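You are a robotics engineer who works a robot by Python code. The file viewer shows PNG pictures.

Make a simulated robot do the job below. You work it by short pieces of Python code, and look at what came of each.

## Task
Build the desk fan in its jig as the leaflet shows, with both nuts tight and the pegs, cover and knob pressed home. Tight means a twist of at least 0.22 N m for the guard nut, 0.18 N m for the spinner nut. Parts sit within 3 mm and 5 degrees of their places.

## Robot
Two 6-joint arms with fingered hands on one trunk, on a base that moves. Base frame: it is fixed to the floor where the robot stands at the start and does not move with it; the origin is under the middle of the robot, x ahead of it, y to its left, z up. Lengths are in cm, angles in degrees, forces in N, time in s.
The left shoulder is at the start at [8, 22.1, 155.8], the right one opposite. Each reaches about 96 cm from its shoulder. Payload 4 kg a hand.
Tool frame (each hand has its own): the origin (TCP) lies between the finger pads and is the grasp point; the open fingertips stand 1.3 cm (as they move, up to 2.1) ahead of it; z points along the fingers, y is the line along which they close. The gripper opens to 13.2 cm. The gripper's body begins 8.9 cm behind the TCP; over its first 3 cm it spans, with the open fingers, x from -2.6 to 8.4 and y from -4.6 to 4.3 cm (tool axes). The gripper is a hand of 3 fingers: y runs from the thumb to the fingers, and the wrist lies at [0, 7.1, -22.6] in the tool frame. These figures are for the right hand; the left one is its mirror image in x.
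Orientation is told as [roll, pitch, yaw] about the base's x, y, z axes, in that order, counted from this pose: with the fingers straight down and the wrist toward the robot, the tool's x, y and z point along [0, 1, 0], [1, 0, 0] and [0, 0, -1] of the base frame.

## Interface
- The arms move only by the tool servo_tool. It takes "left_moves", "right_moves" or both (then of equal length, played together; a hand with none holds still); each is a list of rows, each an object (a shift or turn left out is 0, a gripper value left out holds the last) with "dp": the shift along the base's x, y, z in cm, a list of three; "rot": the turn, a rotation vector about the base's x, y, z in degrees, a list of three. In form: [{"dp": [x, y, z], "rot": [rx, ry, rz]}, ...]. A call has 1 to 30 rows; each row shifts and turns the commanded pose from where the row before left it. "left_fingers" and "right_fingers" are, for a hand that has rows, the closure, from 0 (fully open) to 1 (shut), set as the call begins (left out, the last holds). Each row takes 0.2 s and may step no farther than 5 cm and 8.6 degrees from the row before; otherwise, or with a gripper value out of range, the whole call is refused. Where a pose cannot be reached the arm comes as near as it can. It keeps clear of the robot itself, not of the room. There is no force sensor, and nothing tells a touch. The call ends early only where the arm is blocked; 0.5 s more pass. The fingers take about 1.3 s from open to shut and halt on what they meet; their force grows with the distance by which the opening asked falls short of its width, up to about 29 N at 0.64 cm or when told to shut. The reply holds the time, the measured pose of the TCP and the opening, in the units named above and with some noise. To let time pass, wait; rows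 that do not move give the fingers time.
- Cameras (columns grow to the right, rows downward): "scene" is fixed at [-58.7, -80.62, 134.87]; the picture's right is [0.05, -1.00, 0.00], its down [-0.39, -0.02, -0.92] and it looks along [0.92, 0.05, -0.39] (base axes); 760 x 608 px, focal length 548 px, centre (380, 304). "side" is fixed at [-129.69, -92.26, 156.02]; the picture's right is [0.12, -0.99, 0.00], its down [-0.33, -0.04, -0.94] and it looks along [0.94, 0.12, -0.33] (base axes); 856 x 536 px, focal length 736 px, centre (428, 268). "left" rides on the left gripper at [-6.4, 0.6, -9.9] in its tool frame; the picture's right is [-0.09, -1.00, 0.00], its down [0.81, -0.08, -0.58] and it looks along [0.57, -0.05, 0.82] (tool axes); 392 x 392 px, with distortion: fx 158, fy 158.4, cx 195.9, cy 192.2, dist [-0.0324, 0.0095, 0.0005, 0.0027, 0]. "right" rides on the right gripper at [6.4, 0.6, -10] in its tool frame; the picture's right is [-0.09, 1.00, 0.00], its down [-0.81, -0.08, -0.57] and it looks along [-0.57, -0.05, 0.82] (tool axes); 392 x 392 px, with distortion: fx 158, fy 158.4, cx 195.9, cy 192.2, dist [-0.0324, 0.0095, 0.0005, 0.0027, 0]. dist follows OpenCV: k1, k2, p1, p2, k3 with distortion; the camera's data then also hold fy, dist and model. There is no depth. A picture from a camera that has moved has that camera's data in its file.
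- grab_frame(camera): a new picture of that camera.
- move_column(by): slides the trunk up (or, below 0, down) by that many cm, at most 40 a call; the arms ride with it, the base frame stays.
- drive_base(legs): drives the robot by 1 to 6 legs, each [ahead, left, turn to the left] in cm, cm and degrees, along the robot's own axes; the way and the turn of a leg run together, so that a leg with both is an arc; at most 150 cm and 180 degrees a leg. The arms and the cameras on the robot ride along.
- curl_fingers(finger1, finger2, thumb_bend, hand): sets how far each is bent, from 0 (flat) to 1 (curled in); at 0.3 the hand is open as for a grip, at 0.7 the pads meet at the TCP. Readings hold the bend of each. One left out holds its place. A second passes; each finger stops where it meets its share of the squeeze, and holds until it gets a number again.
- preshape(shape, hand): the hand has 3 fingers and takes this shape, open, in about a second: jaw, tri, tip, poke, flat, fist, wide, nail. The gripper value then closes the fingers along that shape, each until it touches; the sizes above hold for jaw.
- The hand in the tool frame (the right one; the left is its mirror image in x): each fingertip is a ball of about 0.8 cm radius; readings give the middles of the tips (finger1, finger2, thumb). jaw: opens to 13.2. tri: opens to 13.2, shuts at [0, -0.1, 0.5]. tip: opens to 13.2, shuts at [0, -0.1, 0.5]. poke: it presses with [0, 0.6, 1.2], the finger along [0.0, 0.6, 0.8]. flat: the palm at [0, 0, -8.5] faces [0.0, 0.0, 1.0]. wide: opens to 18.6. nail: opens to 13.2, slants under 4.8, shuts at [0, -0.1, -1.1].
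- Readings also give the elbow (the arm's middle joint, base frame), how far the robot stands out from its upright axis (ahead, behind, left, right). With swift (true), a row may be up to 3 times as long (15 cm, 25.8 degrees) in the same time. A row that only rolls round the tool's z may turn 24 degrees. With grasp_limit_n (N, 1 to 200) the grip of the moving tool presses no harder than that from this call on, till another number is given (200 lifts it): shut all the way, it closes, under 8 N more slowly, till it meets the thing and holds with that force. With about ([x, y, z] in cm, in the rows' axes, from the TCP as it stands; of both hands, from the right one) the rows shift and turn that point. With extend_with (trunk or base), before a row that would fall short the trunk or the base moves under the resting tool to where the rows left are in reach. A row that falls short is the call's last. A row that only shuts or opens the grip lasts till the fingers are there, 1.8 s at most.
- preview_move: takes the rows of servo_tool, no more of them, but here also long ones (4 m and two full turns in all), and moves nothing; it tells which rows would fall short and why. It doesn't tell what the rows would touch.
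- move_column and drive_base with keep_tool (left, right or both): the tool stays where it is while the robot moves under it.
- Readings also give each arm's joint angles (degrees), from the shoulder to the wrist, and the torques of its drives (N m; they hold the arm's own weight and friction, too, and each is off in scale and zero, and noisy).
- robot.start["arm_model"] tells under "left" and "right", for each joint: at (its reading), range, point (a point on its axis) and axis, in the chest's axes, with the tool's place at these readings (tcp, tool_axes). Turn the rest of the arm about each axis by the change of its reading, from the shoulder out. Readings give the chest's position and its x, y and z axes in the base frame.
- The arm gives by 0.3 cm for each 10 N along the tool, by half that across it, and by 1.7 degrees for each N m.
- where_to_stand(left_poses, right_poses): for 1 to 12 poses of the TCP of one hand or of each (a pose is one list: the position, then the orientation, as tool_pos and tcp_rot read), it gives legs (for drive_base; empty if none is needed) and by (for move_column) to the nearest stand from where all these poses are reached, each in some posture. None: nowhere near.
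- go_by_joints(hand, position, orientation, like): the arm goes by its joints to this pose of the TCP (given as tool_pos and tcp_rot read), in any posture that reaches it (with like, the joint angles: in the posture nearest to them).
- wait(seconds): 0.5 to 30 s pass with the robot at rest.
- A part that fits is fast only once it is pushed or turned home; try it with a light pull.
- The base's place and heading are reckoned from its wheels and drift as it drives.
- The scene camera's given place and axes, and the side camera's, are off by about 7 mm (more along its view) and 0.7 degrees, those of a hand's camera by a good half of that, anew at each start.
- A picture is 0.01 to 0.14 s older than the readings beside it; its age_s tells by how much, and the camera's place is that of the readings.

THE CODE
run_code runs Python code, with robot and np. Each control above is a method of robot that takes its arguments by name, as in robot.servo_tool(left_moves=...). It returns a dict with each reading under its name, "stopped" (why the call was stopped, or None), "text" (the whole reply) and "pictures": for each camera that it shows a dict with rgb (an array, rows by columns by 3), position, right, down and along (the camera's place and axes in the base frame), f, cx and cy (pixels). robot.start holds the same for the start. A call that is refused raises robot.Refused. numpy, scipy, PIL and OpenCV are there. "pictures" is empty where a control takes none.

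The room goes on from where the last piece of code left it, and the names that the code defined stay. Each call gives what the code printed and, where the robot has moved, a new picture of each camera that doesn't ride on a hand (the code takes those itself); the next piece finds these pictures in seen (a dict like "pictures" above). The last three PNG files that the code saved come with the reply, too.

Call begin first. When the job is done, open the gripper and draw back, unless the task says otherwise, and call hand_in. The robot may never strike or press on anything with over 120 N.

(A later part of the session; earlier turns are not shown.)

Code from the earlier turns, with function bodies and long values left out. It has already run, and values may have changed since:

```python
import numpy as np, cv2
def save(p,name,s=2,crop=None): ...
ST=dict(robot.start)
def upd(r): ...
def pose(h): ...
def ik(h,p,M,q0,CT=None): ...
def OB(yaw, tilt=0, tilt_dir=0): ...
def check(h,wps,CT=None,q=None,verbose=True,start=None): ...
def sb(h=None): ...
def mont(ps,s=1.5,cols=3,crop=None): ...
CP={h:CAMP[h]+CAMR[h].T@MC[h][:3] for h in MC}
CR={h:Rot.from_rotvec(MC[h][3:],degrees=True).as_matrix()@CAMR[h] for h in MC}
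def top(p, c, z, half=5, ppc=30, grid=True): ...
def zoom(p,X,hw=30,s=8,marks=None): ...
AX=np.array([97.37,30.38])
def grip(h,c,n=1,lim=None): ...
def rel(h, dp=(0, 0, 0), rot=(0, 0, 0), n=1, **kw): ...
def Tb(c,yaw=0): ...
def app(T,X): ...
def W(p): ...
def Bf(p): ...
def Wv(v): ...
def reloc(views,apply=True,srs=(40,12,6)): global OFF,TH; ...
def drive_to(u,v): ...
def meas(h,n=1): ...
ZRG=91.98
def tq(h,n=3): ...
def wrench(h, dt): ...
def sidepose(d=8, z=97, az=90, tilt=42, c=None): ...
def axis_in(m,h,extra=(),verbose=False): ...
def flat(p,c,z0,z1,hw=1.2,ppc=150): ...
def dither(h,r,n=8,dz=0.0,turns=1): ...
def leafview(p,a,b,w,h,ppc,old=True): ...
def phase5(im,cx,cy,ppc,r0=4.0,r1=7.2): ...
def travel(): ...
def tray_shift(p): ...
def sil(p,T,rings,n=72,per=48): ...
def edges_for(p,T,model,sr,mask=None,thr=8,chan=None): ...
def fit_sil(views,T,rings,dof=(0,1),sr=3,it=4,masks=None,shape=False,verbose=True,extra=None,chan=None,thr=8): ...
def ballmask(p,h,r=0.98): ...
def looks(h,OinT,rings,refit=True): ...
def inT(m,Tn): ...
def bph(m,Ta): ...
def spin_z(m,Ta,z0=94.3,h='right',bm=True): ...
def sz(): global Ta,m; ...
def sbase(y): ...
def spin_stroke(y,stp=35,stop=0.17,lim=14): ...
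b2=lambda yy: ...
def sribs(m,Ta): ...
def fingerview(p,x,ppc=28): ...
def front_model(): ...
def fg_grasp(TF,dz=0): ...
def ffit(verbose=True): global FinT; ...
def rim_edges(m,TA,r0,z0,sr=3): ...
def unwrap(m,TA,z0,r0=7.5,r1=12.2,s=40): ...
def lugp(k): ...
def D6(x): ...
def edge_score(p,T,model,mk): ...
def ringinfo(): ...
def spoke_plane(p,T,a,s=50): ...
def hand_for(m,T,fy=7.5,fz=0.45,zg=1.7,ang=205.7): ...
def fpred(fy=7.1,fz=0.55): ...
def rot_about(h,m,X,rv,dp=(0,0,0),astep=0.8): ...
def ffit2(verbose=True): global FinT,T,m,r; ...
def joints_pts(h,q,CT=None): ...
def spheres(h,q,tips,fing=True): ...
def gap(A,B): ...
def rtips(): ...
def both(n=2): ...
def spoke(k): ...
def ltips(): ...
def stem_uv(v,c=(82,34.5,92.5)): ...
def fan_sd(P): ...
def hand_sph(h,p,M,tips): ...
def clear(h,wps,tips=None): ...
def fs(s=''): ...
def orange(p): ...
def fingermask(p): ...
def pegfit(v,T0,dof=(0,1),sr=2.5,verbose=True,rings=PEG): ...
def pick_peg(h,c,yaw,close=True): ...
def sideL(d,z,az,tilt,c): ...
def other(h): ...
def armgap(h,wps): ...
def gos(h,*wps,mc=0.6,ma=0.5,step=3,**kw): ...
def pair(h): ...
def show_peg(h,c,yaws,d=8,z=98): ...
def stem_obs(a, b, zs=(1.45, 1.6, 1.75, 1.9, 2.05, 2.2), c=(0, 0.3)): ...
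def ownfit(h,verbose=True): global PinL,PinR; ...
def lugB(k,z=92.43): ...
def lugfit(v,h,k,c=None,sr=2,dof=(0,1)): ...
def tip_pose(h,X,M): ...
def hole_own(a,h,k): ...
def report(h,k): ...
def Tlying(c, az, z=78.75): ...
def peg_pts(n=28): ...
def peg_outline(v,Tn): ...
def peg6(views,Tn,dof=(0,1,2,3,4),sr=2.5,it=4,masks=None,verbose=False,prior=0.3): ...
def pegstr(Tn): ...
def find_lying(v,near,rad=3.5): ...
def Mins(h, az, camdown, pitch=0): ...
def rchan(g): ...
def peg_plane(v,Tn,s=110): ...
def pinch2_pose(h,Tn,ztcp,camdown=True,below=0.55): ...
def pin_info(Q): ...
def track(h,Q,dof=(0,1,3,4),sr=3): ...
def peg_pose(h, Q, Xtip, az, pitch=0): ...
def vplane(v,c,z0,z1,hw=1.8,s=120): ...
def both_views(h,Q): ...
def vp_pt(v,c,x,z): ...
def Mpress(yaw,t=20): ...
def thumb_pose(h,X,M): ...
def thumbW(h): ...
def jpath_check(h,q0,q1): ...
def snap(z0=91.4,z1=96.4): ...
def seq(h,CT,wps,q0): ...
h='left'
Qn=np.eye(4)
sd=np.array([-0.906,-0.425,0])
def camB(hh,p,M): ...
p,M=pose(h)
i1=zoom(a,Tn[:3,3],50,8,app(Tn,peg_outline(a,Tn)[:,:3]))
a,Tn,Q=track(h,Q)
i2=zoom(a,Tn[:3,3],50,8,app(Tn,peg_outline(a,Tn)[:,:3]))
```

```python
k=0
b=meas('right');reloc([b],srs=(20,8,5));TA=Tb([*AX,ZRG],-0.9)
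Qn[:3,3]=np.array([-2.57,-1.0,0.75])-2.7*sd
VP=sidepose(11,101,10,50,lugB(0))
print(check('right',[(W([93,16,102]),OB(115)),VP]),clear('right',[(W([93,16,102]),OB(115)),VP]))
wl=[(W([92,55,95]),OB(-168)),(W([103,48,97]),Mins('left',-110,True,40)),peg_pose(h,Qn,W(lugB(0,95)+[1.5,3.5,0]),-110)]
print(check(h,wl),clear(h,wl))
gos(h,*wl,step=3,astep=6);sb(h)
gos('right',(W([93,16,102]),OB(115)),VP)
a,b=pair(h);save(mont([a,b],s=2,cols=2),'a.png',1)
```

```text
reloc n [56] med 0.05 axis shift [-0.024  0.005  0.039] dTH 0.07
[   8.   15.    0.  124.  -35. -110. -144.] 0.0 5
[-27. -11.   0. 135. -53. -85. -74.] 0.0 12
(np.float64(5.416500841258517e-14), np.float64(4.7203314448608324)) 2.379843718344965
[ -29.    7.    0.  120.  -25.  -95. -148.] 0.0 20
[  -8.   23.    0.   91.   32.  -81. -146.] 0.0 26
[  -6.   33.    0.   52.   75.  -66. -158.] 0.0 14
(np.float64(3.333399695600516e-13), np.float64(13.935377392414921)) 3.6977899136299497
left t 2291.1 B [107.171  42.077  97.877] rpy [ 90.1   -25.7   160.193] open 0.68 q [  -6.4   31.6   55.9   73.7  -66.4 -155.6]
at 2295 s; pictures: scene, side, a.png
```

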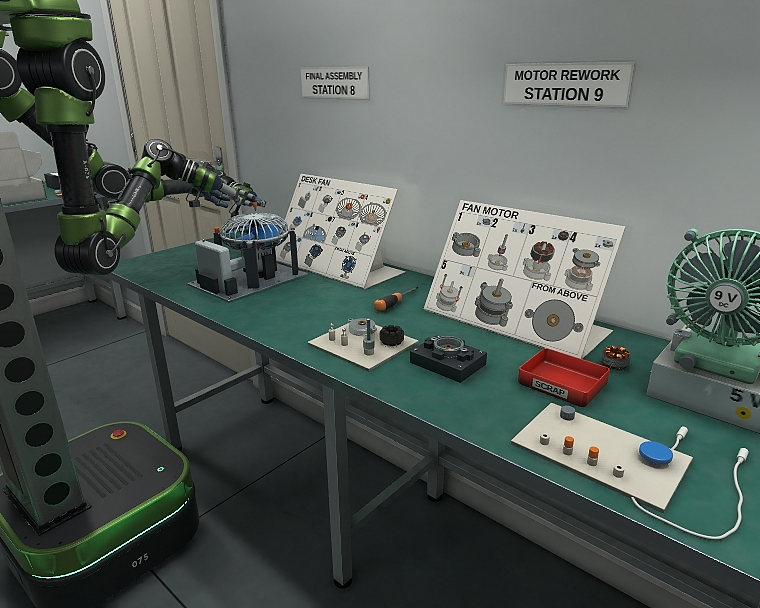

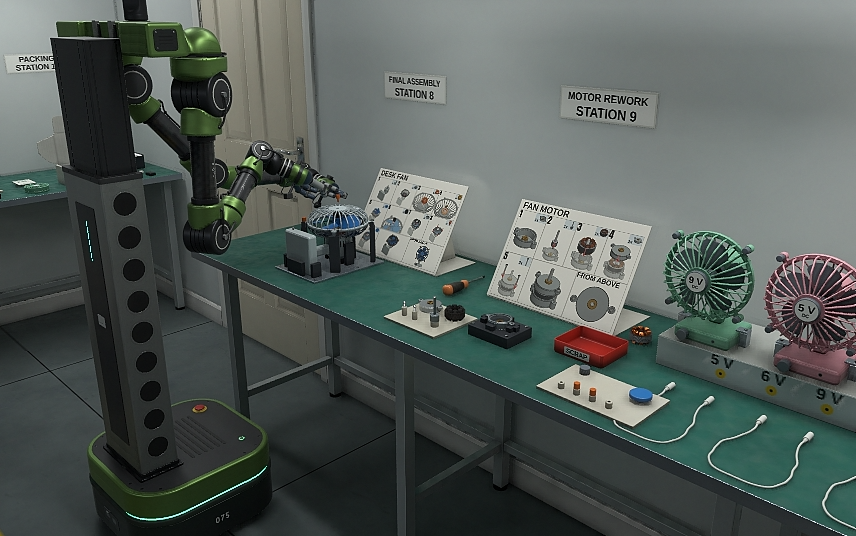

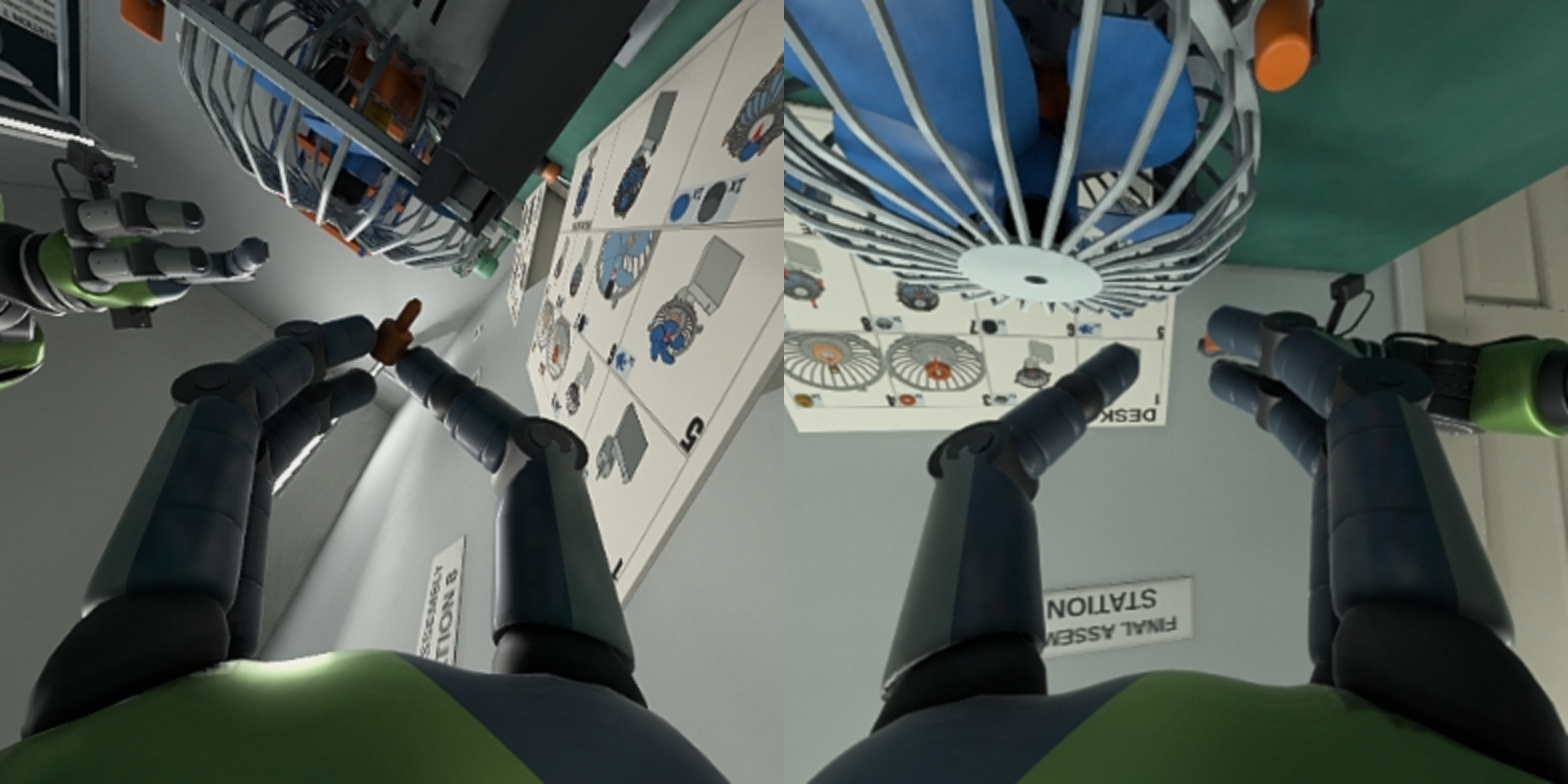

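```python
def los_clear(C,X,S):
    d=C-X;L=np.linalg.norm(d);d=d/L;t=np.clip((S[:,:3]-X)@d,0.3,L);return (np.linalg.norm(S[:,:3]-X-t[:,None]*d,axis=1)-S[:,3]).min()
def dome_clear(C,X):
    P=X+np.linspace(0.05,1,60)[:,None]*(C-X);rr=np.hypot(*(P[:,:2]-AX).T);zt=np.interp(rr,[0,3,7.15,9.65,9.85,9.86],[97,97,96.5,94.25,92.4,0]);return np.maximum(P[:,2]-zt,rr-9.85).min()
pf,Mf=peg_pose(h,Qn,W(lugB(0,92.5)),-110);SL=hand_sph(h,pf,Mf,ST['left_fingertips'])
qL,e,mg=ik(h,pf,Mf,ST['left_joint angles']);SLa=spheres(h,qL,ST['left_fingertips'])
qr=np.array(ST['right_joint angles'],float);res=[]
for az in(-5,-12,-19,-26,-33):
  for dist in(14,17,20):
    for zc in(97,100,103):
      C=lugB(0,zc)-dist*np.array([np.cos(np.radians(az)),np.sin(np.radians(az)),0])
      X=lugB(0,92.7);lc=min(los_clear(C,X,SL),los_clear(C,lugB(0,93.2),SL));dc=dome_clear(C,X)
      if lc<0.05 or dc<0.0: continue
      for tilt in(45,60,75):
        for dy in(0,20,40):
          M=OB(az+dy+95,tilt,az+dy);p=W(C)-M@CP['right']
          S=hand_sph('right',p,M,ST['right_fingertips']);cf=(fan_sd(S[:,:3])-S[:,3]).min()
          if cf<0.8 or los_clear(C+0.15*(X-C),X,S)<0.3: continue
          q,e,mg=ik('right',p,M,qr)
          if e>0.05 or mg<4: continue
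          g=gap(SLa,spheres('right',q,ST['right_fingertips']))
          xc=(CR['right']@M.T)@(W(X)-W(C))
          if g>1: res.append((az,dist,zc,tilt,dy,round(lc,2),round(dc,2),round(cf,1),round(mg),round(g,1),(196+158*xc[:2]/xc[2]).round(0).tolist()))
for r in res: print(*r)
```

```text
-19 17 97 75 0 0.36 0.82 3.2 13 2.0 [195.0, 87.0]
-19 17 97 75 20 0.36 0.82 3.2 32 2.0 [127.0, 84.0]
-19 17 97 75 40 0.36 0.82 3.0 29 2.2 [34.0, 72.0]
-19 17 100 60 0 0.08 1.63 3.1 8 2.0 [196.0, 109.0]
-19 17 100 60 20 0.08 1.63 4.8 25 1.9 [135.0, 106.0]
-19 17 100 60 40 0.08 1.63 5.6 25 1.9 [55.0, 89.0]
-19 17 100 75 0 0.08 1.63 5.7 12 3.5 [195.0, 45.0]
-19 17 100 75 20 0.08 1.63 5.6 31 3.4 [121.0, 39.0]
-19 17 100 75 40 0.08 1.63 5.4 25 4.4 [16.0, 12.0]
-19 20 97 45 40 0.41 0.65 3.3 29 3.4 [68.0, 181.0]
-19 20 97 60 20 0.41 0.65 3.0 23 2.9 [137.0, 144.0]
-19 20 97 60 40 0.41 0.65 4.9 27 3.3 [60.0, 137.0]
-19 20 97 75 0 0.41 0.65 3.3 9 2.4 [195.0, 95.0]
-19 20 97 75 20 0.41 0.65 4.8 28 4.5 [128.0, 93.0]
-19 20 97 75 40 0.41 0.65 5.0 27 4.9 [38.0, 83.0]
-19 20 100 45 20 0.18 1.34 3.0 14 3.2 [142.0, 164.0]
-19 20 100 45 40 0.18 1.34 5.5 26 3.4 [72.0, 153.0]
-19 20 100 60 0 0.18 1.34 3.1 5 3.9 [196.0, 120.0]
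-19 20 100 60 20 0.18 1.34 5.2 22 4.0 [136.0, 117.0]
-19 20 100 60 40 0.18 1.34 7.1 23 4.5 [56.0, 103.0]
-19 20 100 75 0 0.18 1.34 6.2 9 3.1 [195.0, 61.0]
-19 20 100 75 20 0.18 1.34 7.2 27 5.9 [123.0, 56.0]
-19 20 100 75 40 0.18 1.34 6.9 22 6.4 [23.0, 35.0]
-26 17 97 75 20 0.33 92.92 4.5 24 1.5 [127.0, 84.0]
-26 17 97 75 40 0.33 92.92 4.2 33 1.8 [34.0, 72.0]
-26 20 97 45 40 0.39 92.92 4.1 25 2.8 [68.0, 181.0]
-26 20 97 60 20 0.39 92.92 3.6 16 2.2 [137.0, 144.0]
-26 20 97 60 40 0.39 92.92 5.6 32 2.8 [60.0, 137.0]
-26 20 97 75 20 0.39 92.92 5.5 20 2.3 [128.0, 93.0]
-26 20 97 75 40 0.39 92.92 6.2 32 4.4 [38.0, 83.0]
-26 20 100 45 20 0.14 93.06 3.6 8 2.4 [142.0, 164.0]
-26 20 100 45 40 0.14 93.06 6.2 23 3.0 [72.0, 153.0]
-26 20 100 60 20 0.14 93.06 5.9 14 3.4 [136.0, 117.0]
-26 20 100 60 40 0.14 93.06 7.8 28 4.1 [56.0, 103.0]
-26 20 100 75 20 0.14 93.06 8.0 19 2.9 [123.0, 56.0]
-26 20 100 75 40 0.14 93.06 7.8 28 6.0 [23.0, 35.0]
-33 17 97 75 40 0.33 92.92 5.7 36 1.4 [34.0, 72.0]
-33 20 97 45 40 0.39 92.92 4.9 20 2.3 [68.0, 181.0]
-33 20 97 60 40 0.39 92.92 6.3 27 2.2 [60.0, 137.0]
-33 20 97 75 40 0.39 92.92 7.6 32 2.7 [38.0, 83.0]
-33 20 100 45 40 0.14 93.06 6.9 17 2.4 [72.0, 153.0]
-33 20 100 60 20 0.14 93.06 6.4 8 2.0 [136.0, 117.0]
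-33 20 100 60 40 0.14 93.06 8.5 25 3.5 [56.0, 103.0]
-33 20 100 75 40 0.14 93.06 9.1 31 3.2 [23.0, 35.0]
at 2295 s; pictures: none, as the robot has not moved
```

```python
def viewer(hh,c,az,dist,zc,tilt,dy):
    C=np.array([c[0],c[1],zc])-dist*np.array([np.cos(np.radians(az)),np.sin(np.radians(az)),0]);M=OB(az+dy+(95 if hh=='right' else -95),tilt,az+dy);return W(C)-M@CP[hh],M
a,Tn,Q=track(h,Qn,dof=(0,1,3));
gos(h,peg_pose(h,Qn,W(lugB(0,94.2)+[0.3,0.4,0]),-110),step=1.5,mc=0.2)
VP=viewer('right',lugB(0),-19,17,98.5,72,20);print(Bf(VP[0]))
gos('right',(VP[0]+Wv([-2,-2,2]),VP[1]),VP,astep=6)
gos(h,peg_pose(h,Qn,W(lugB(0,93.3)),-110),step=0.7,mc=0.1)
a,b=pair(h);sb()
save(mont([a,b],s=2,cols=2),'a.png',1)
save(np.hstack([vplane(v,lugB(0),90.5,96.8,hw=2.4) for v in(a,b)]),'b.png',1)
```

```text
2295.3 pinch pt [-0.59 -0.15  0.99] stem dir [-0.9  -0.42 -0.11] tip [-2.53 -1.06  0.76] [[-1.18, 1.21, 0.52], [1.16, 1.01, 0.47], [-0.08, -1.33, 0.39]]
[100.459  43.484 101.293]
left t 2299.6 B [105.675  38.693  96.027] rpy [ 89.9   -24.9   159.893] open 0.68 q [ -10.2   30.7   54.3   74.9  -62.3 -158. ]
right t 2299.6 B [100.42   43.67  101.227] rpy [-71.9     5.     92.293] open 2.58 q [-40.2  -3.3 114.8 -76.7 -84.6 -38.5]
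at 2300 s; pictures: scene, side, a.png, b.png
```

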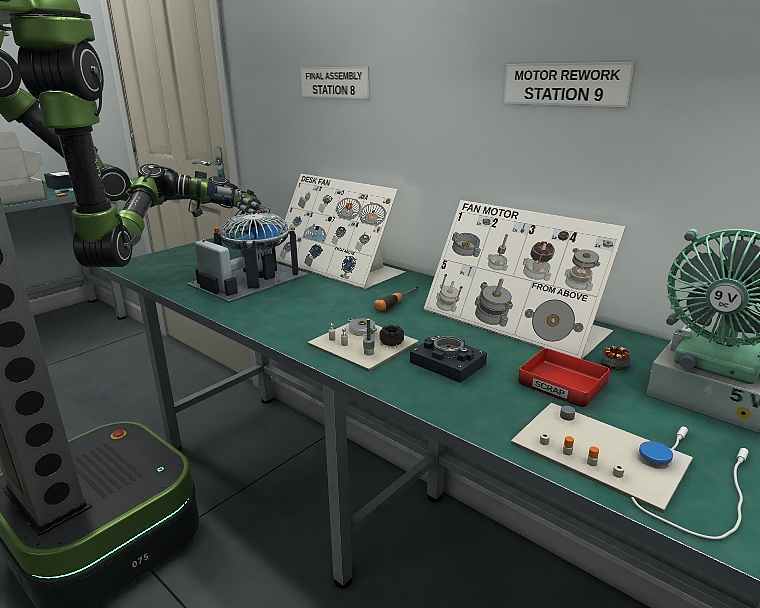

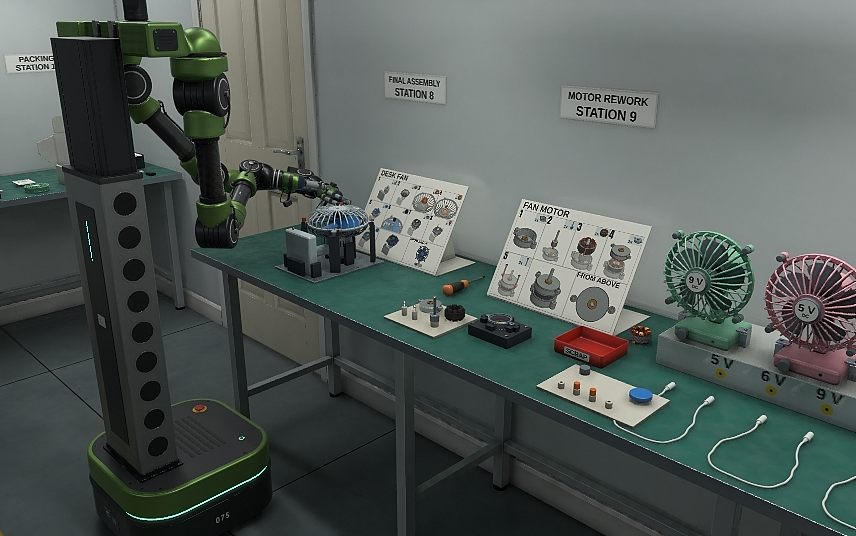

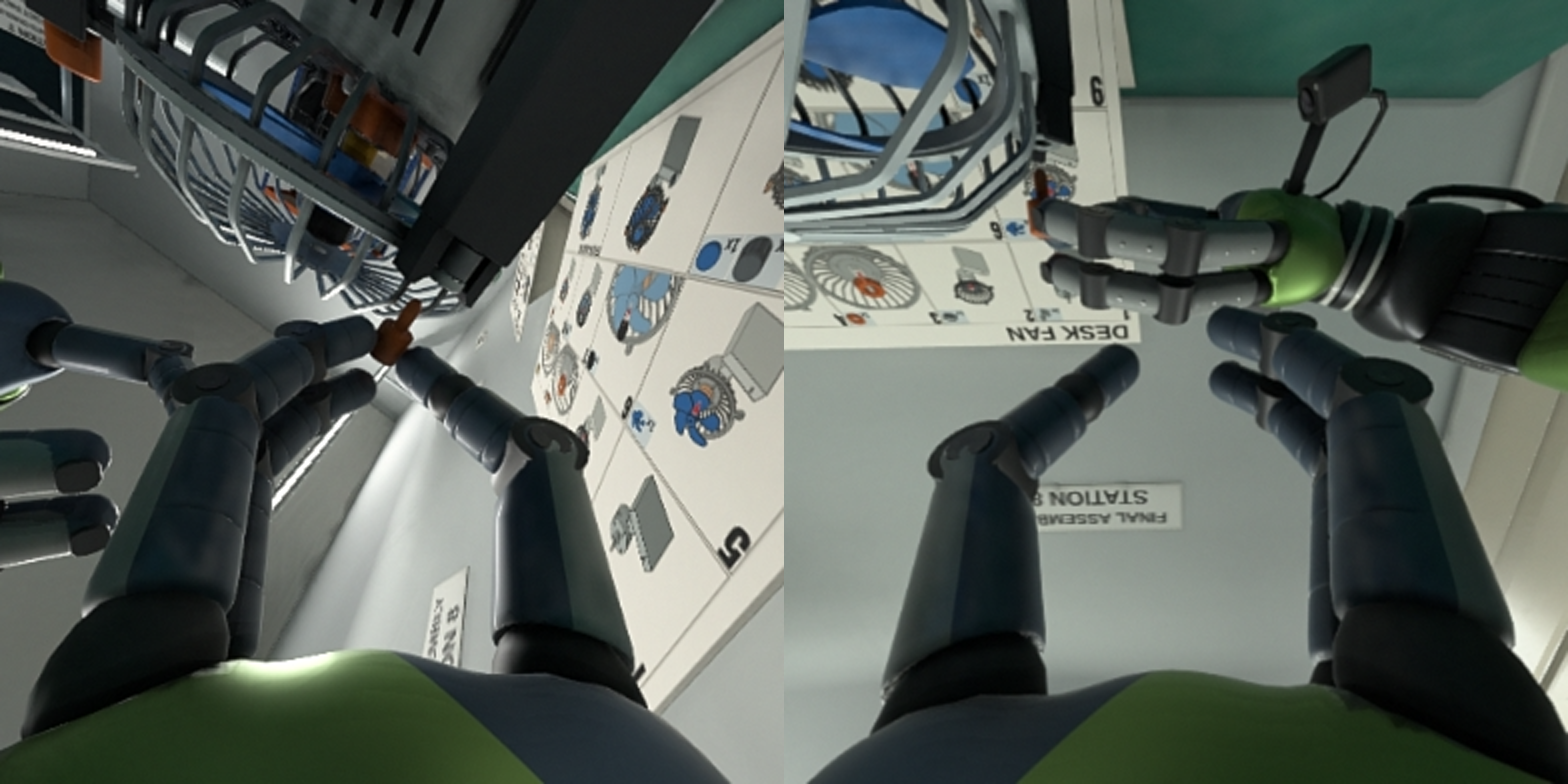

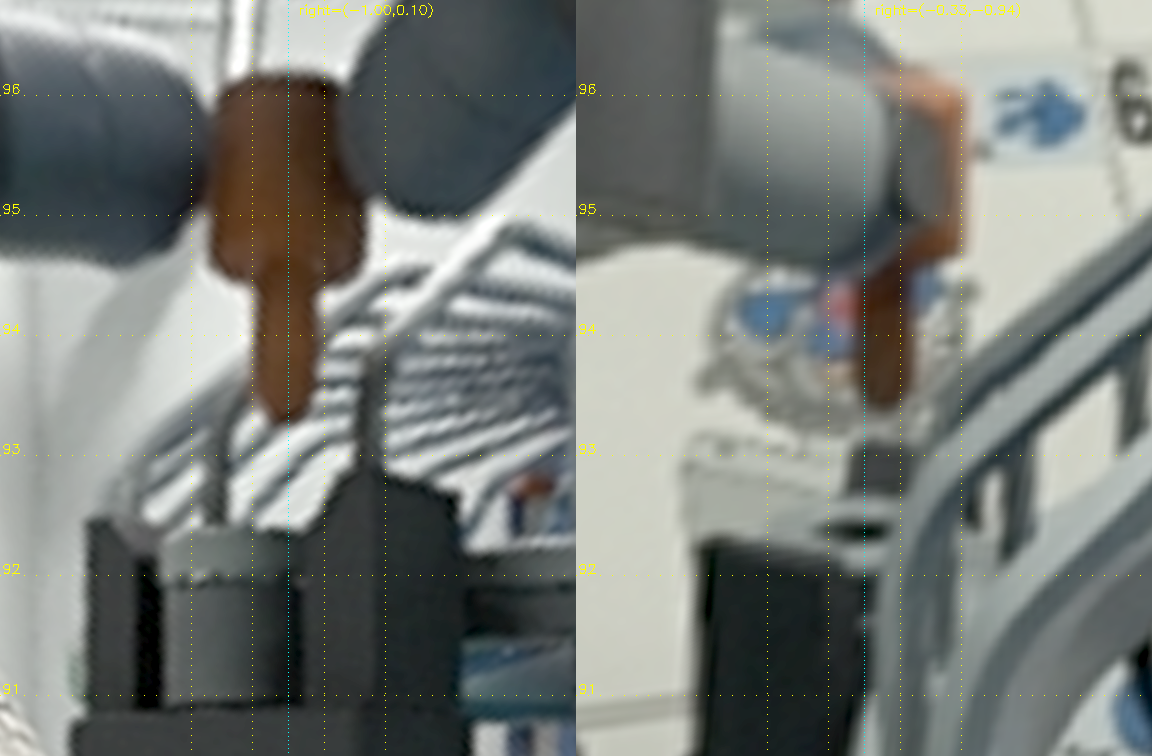

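```python
t0=tq(h,2)
rel(h,(0.22,0.22,-0.3));rel(h,(0,0,-0.3))
a,b=pair(h);sb(h)
save(np.hstack([vplane(v,lugB(0),90.5,96.8,hw=2.4) for v in(a,b)]),'b.png',1)
```

```text
left t 2302.3 B [105.965  38.863  95.587] rpy [ 89.9   -24.9   159.793] open 0.68 q [ -10.    31.4   52.2   75.6  -62.2 -159.5]
at 2302 s; pictures: scene, side, b.png
```

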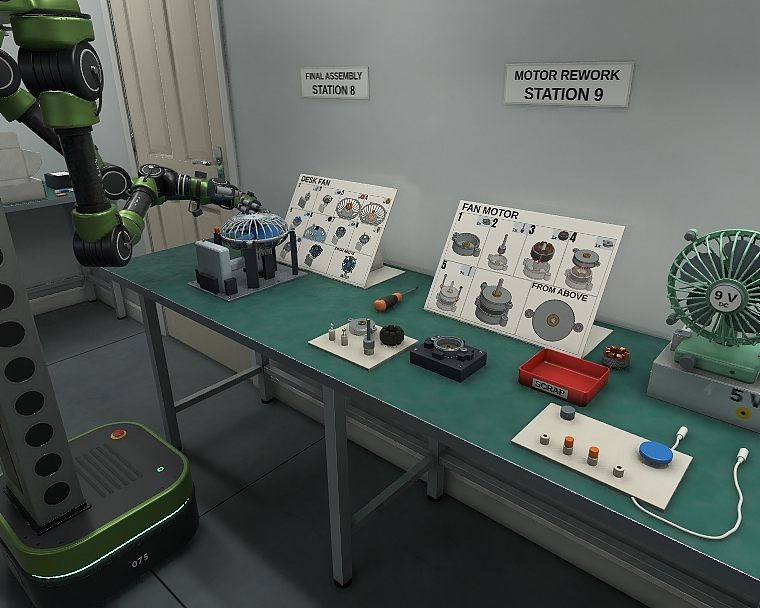

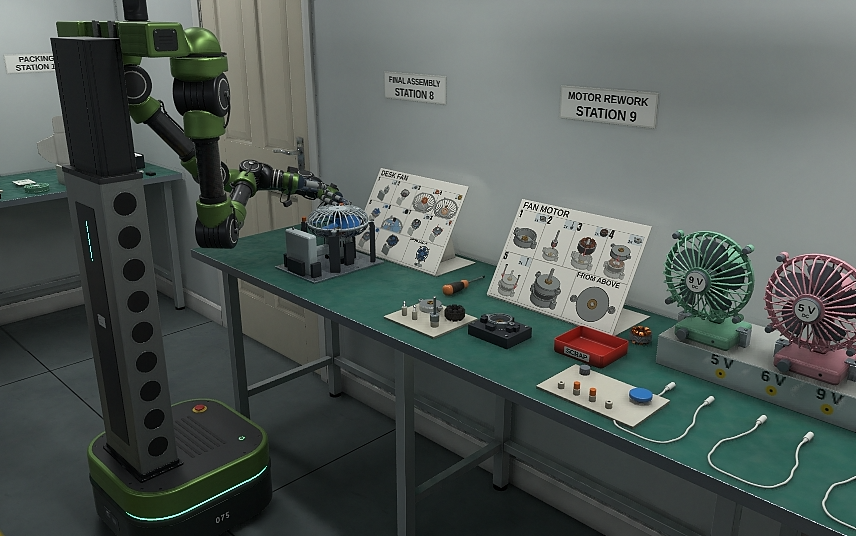

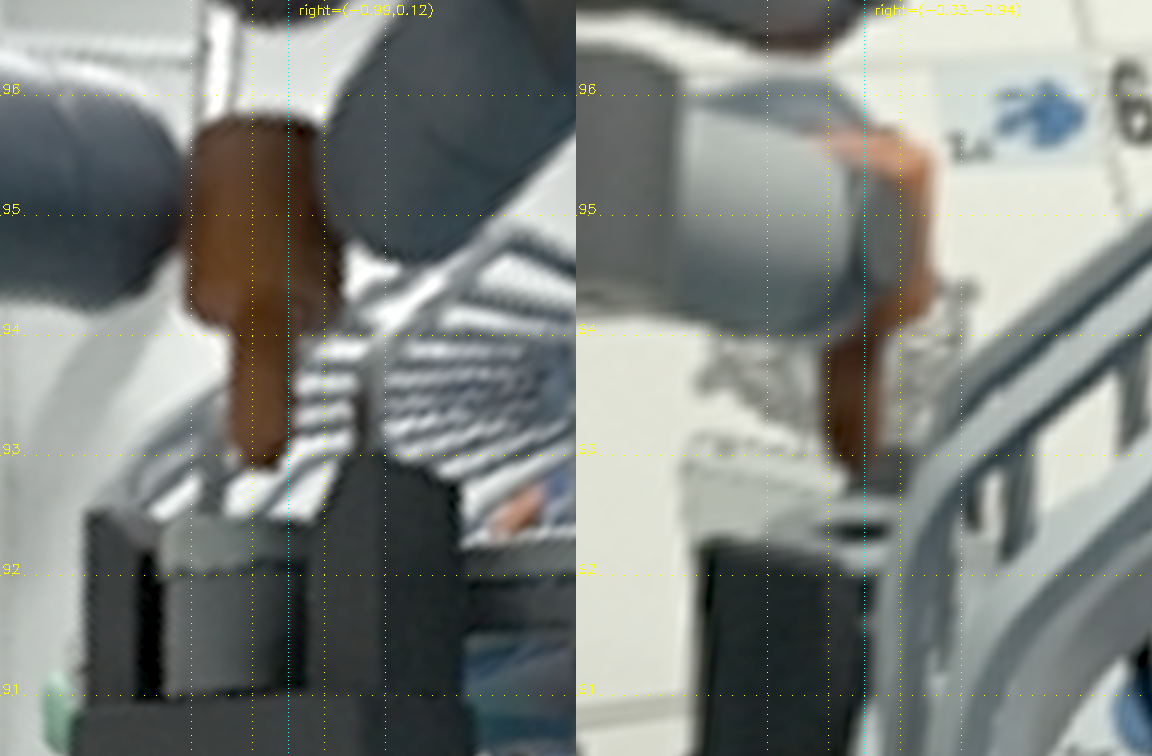

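```python
t0=tq(h,2);ims=[]
for dz in(-0.3,-0.25,-0.2):
    rel(h,(0,0,dz));F=wrench(h,tq(h,2)-t0);print(Bf(pose(h)[0]).round(2),F);a,b=snap(90.9,96.2)
    if F[2]>2.5: break
save(np.hstack(ims),'b.png',1)
```

```text
[105.83  38.87  95.25] [-0.19  0.56  0.22  0.19]
[105.88  38.81  94.88] [-0.56  0.18  0.17  0.24]
[105.92  38.84  94.71] [0.02 0.63 0.02 0.17]
at 2310 s; pictures: scene, side, b.png
```

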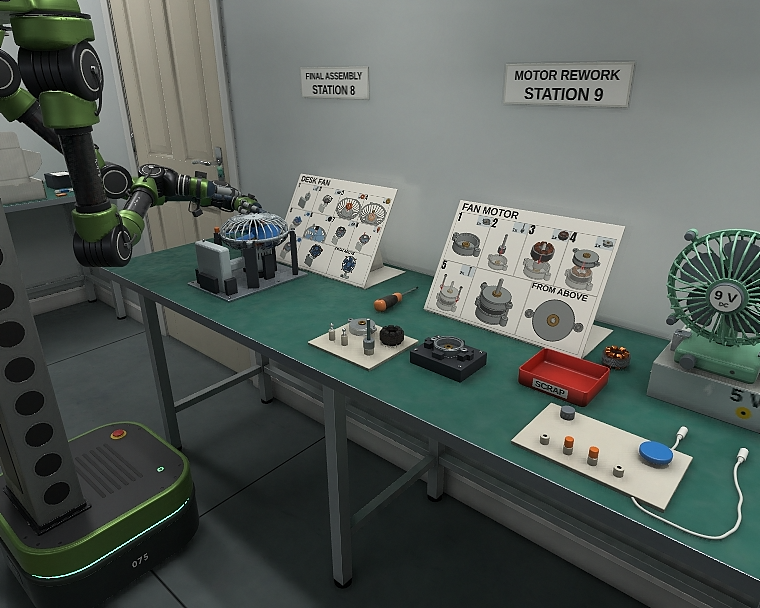

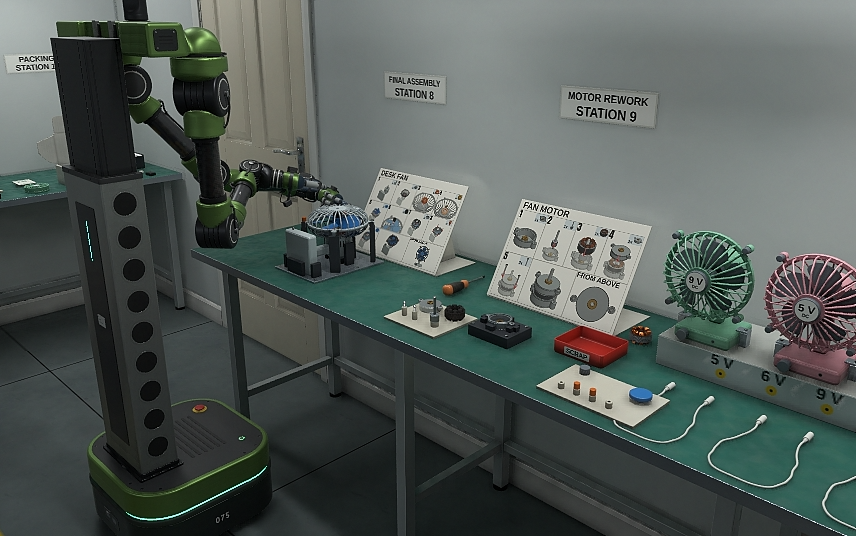

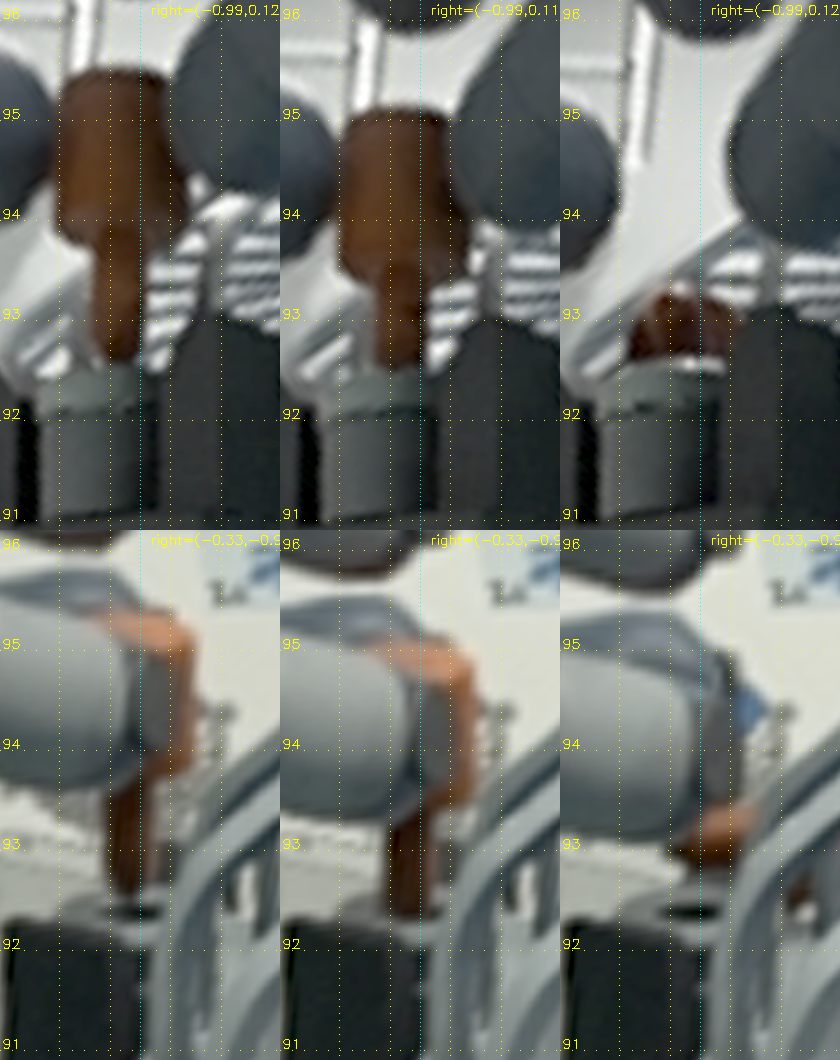

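```python
a,b=pair(h);sb(h);print(ST['left_fingertips'])
save(np.hstack([zoom(v,W(lugB(0,93)),40,10) for v in(a,b)])[::-1,::-1],'a.png',1)
save(np.hstack([vplane(v,lugB(0),90.5,96.8,hw=3) for v in(a,b)]),'b.png',1)
```

```text
left t 2310.7 B [105.934  38.837  94.707] rpy [ 89.9   -24.9   159.793] open 0.7 q [ -10.    32.    49.8   76.5  -61.7 -161.6]
[[-1.24, 1.21, 0.51], [1.25, 1.22, 0.49], [-0.08, -1.33, 0.39]]
at 2311 s; pictures: scene, side, a.png, b.png
```

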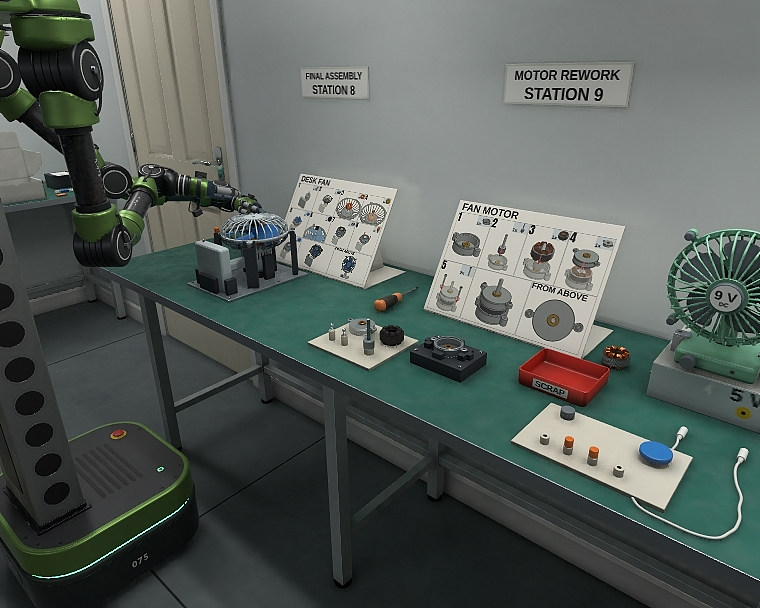

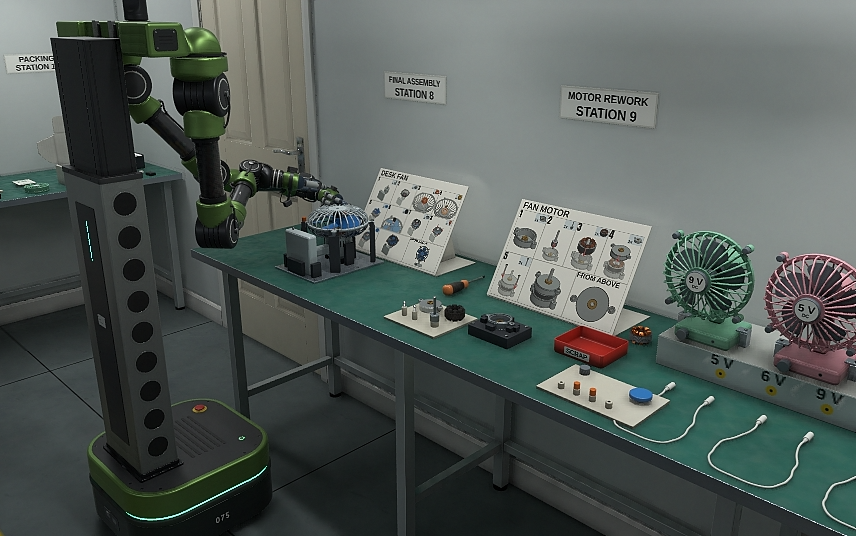

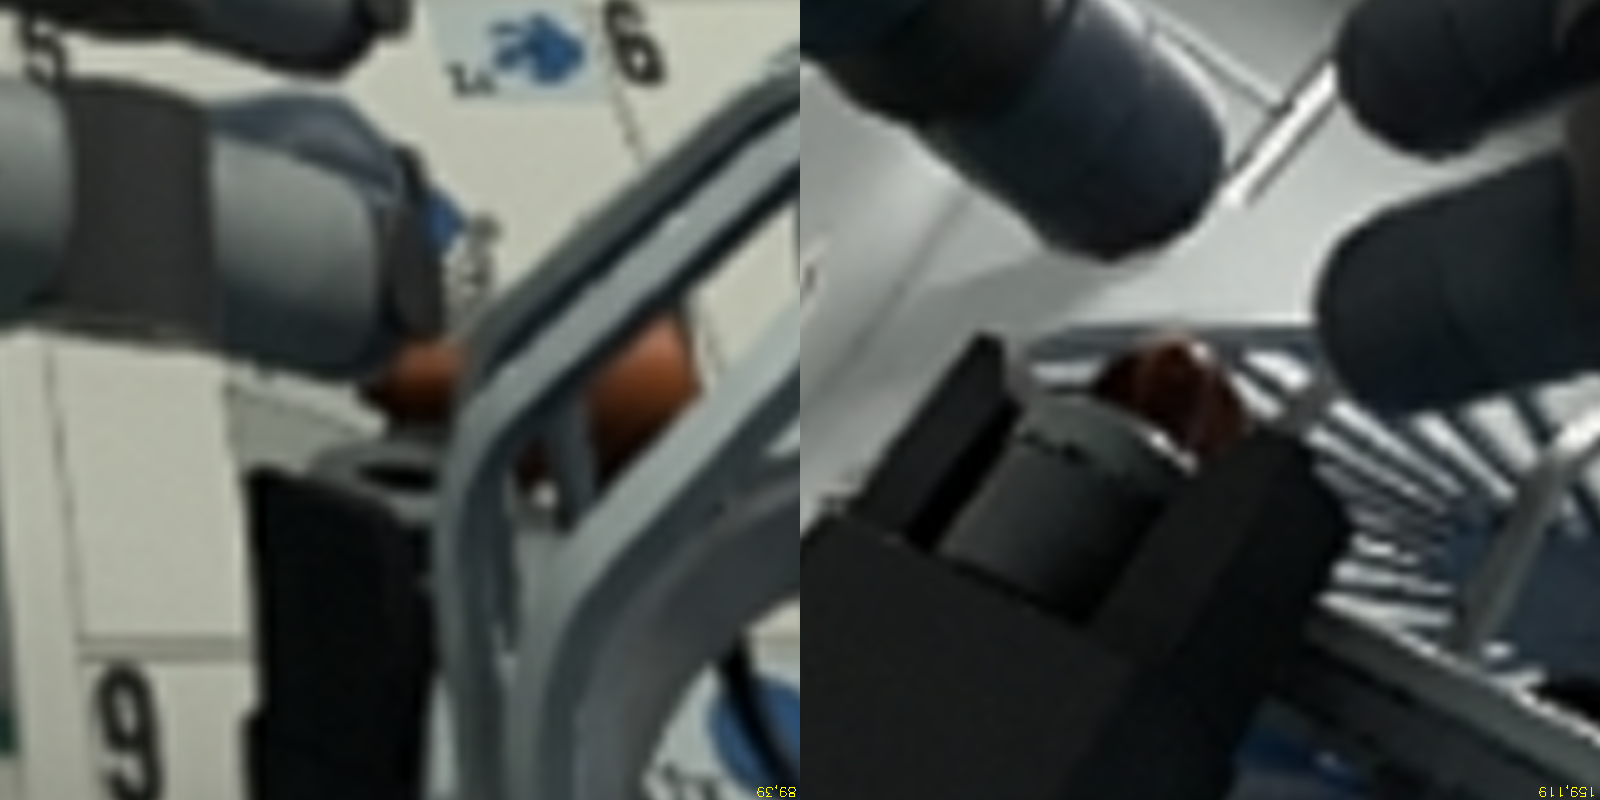

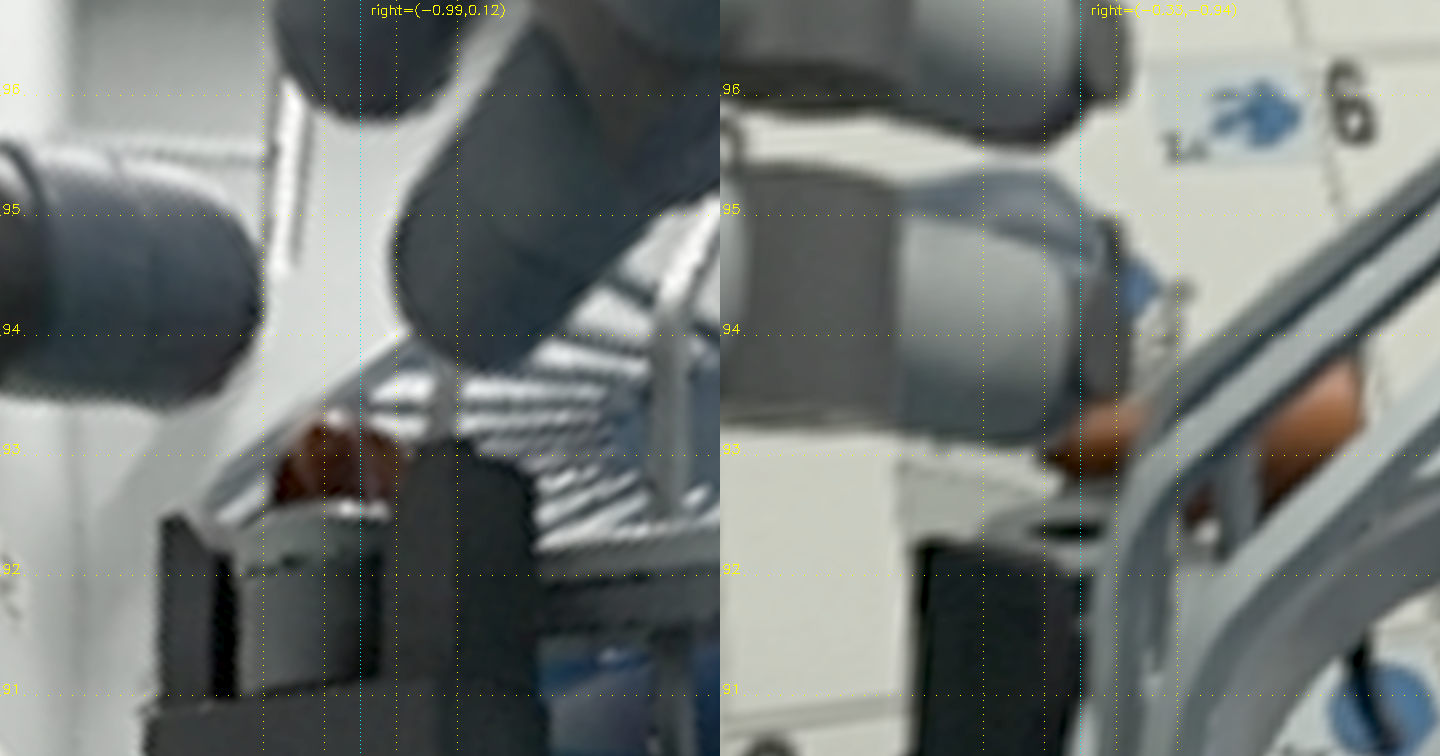

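```python
A0,B0=a,b
p,M=pose('right');gos('right',(p+Wv([-2,-1,3]),M),(W([93,20,103]),OB(115,30,20)),astep=6)
rel(h,(0,0.3,1.0),n=2);rel(h,(0.5,2,2.0),n=2)
a1=meas(h)
gos(h,(W([104,46,100]),Mins('left',-110,True,40)),(W([103,41,100]),OB(-150,15,-60)),astep=6)
a,b=pair(h)
save(mont([a1,a,b],s=1.5,cols=3),'a.png',1)
save(np.hstack([zoom(v,W(lugB(0,93)),36,10) for v in(a1,a)]),'b.png',1)
```

```text
at 2320 s; pictures: scene, side, a.png, b.png
```

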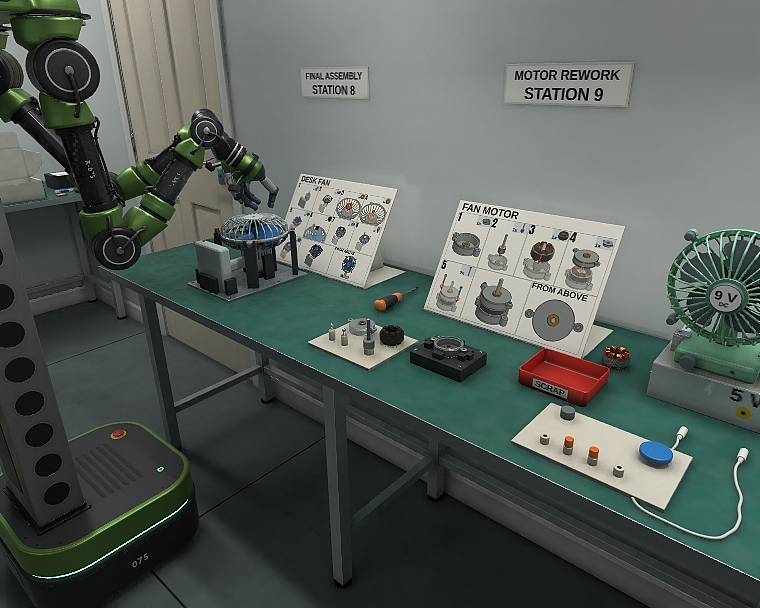

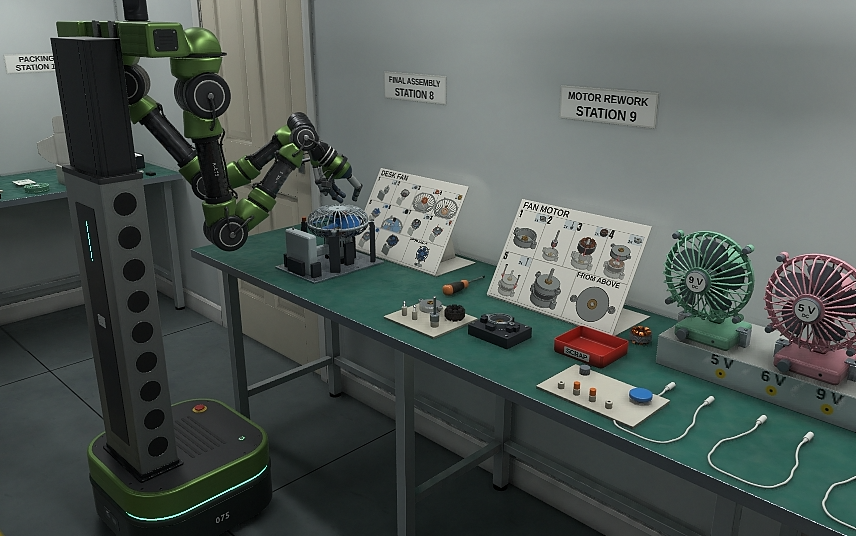

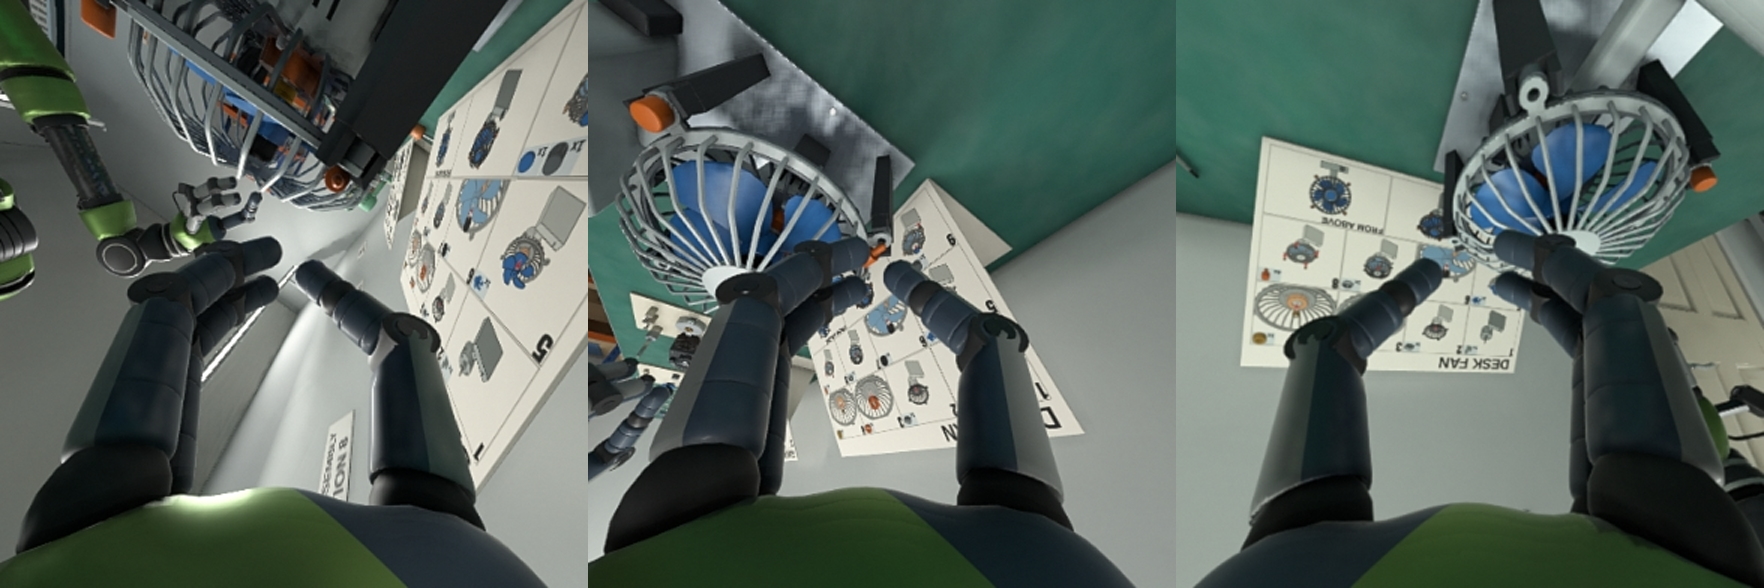

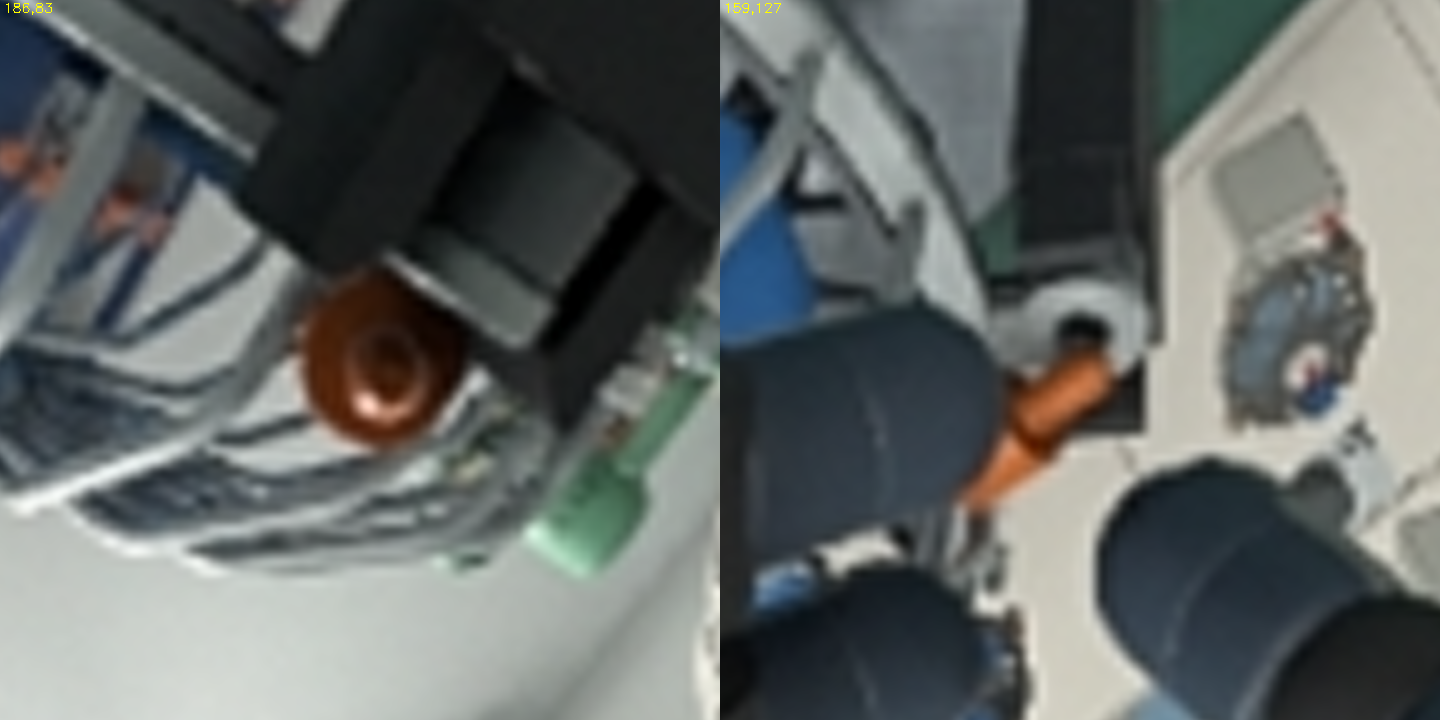

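```python
A1=a1
grip(h,0.3)
cP=np.array([105.3,36.6])
VS=[]
for w_ in [(W([108,36,101]),OB(-135)),(W([107.5,33,101]),OB(-165,0,0))]:
    try:
        gos(h,w_,astep=6);VS.append(meas(h))
    except RuntimeError as e: print(e)
gos(h,(W([98,50,102]),OB(-150)))
for w_ in [viewer('right',cP,60,11,106,20,0),viewer('right',cP,85,12,104,30,0)]:
    print(Bf(w_[0]))
    try:
        gos('right',w_,astep=6);VS.append(meas('right'))
    except RuntimeError as e: print(e)
save(mont([top(v,cP,93.1,3.5,100) for v in VS],s=1,cols=2),'b.png',1);print([Bf(v['position']).round(1) for v in VS])
```

```text
[104.597  34.872  98.823]
too close: fan 0.49, other arm 6.20
[105.402  34.843  98.522]
too close: fan 0.06, other arm 12.17
[array([103.2,  40.3, 111.1]), array([105.6,  39. , 111.3])]
at 2327 s; pictures: scene, side, b.png
```

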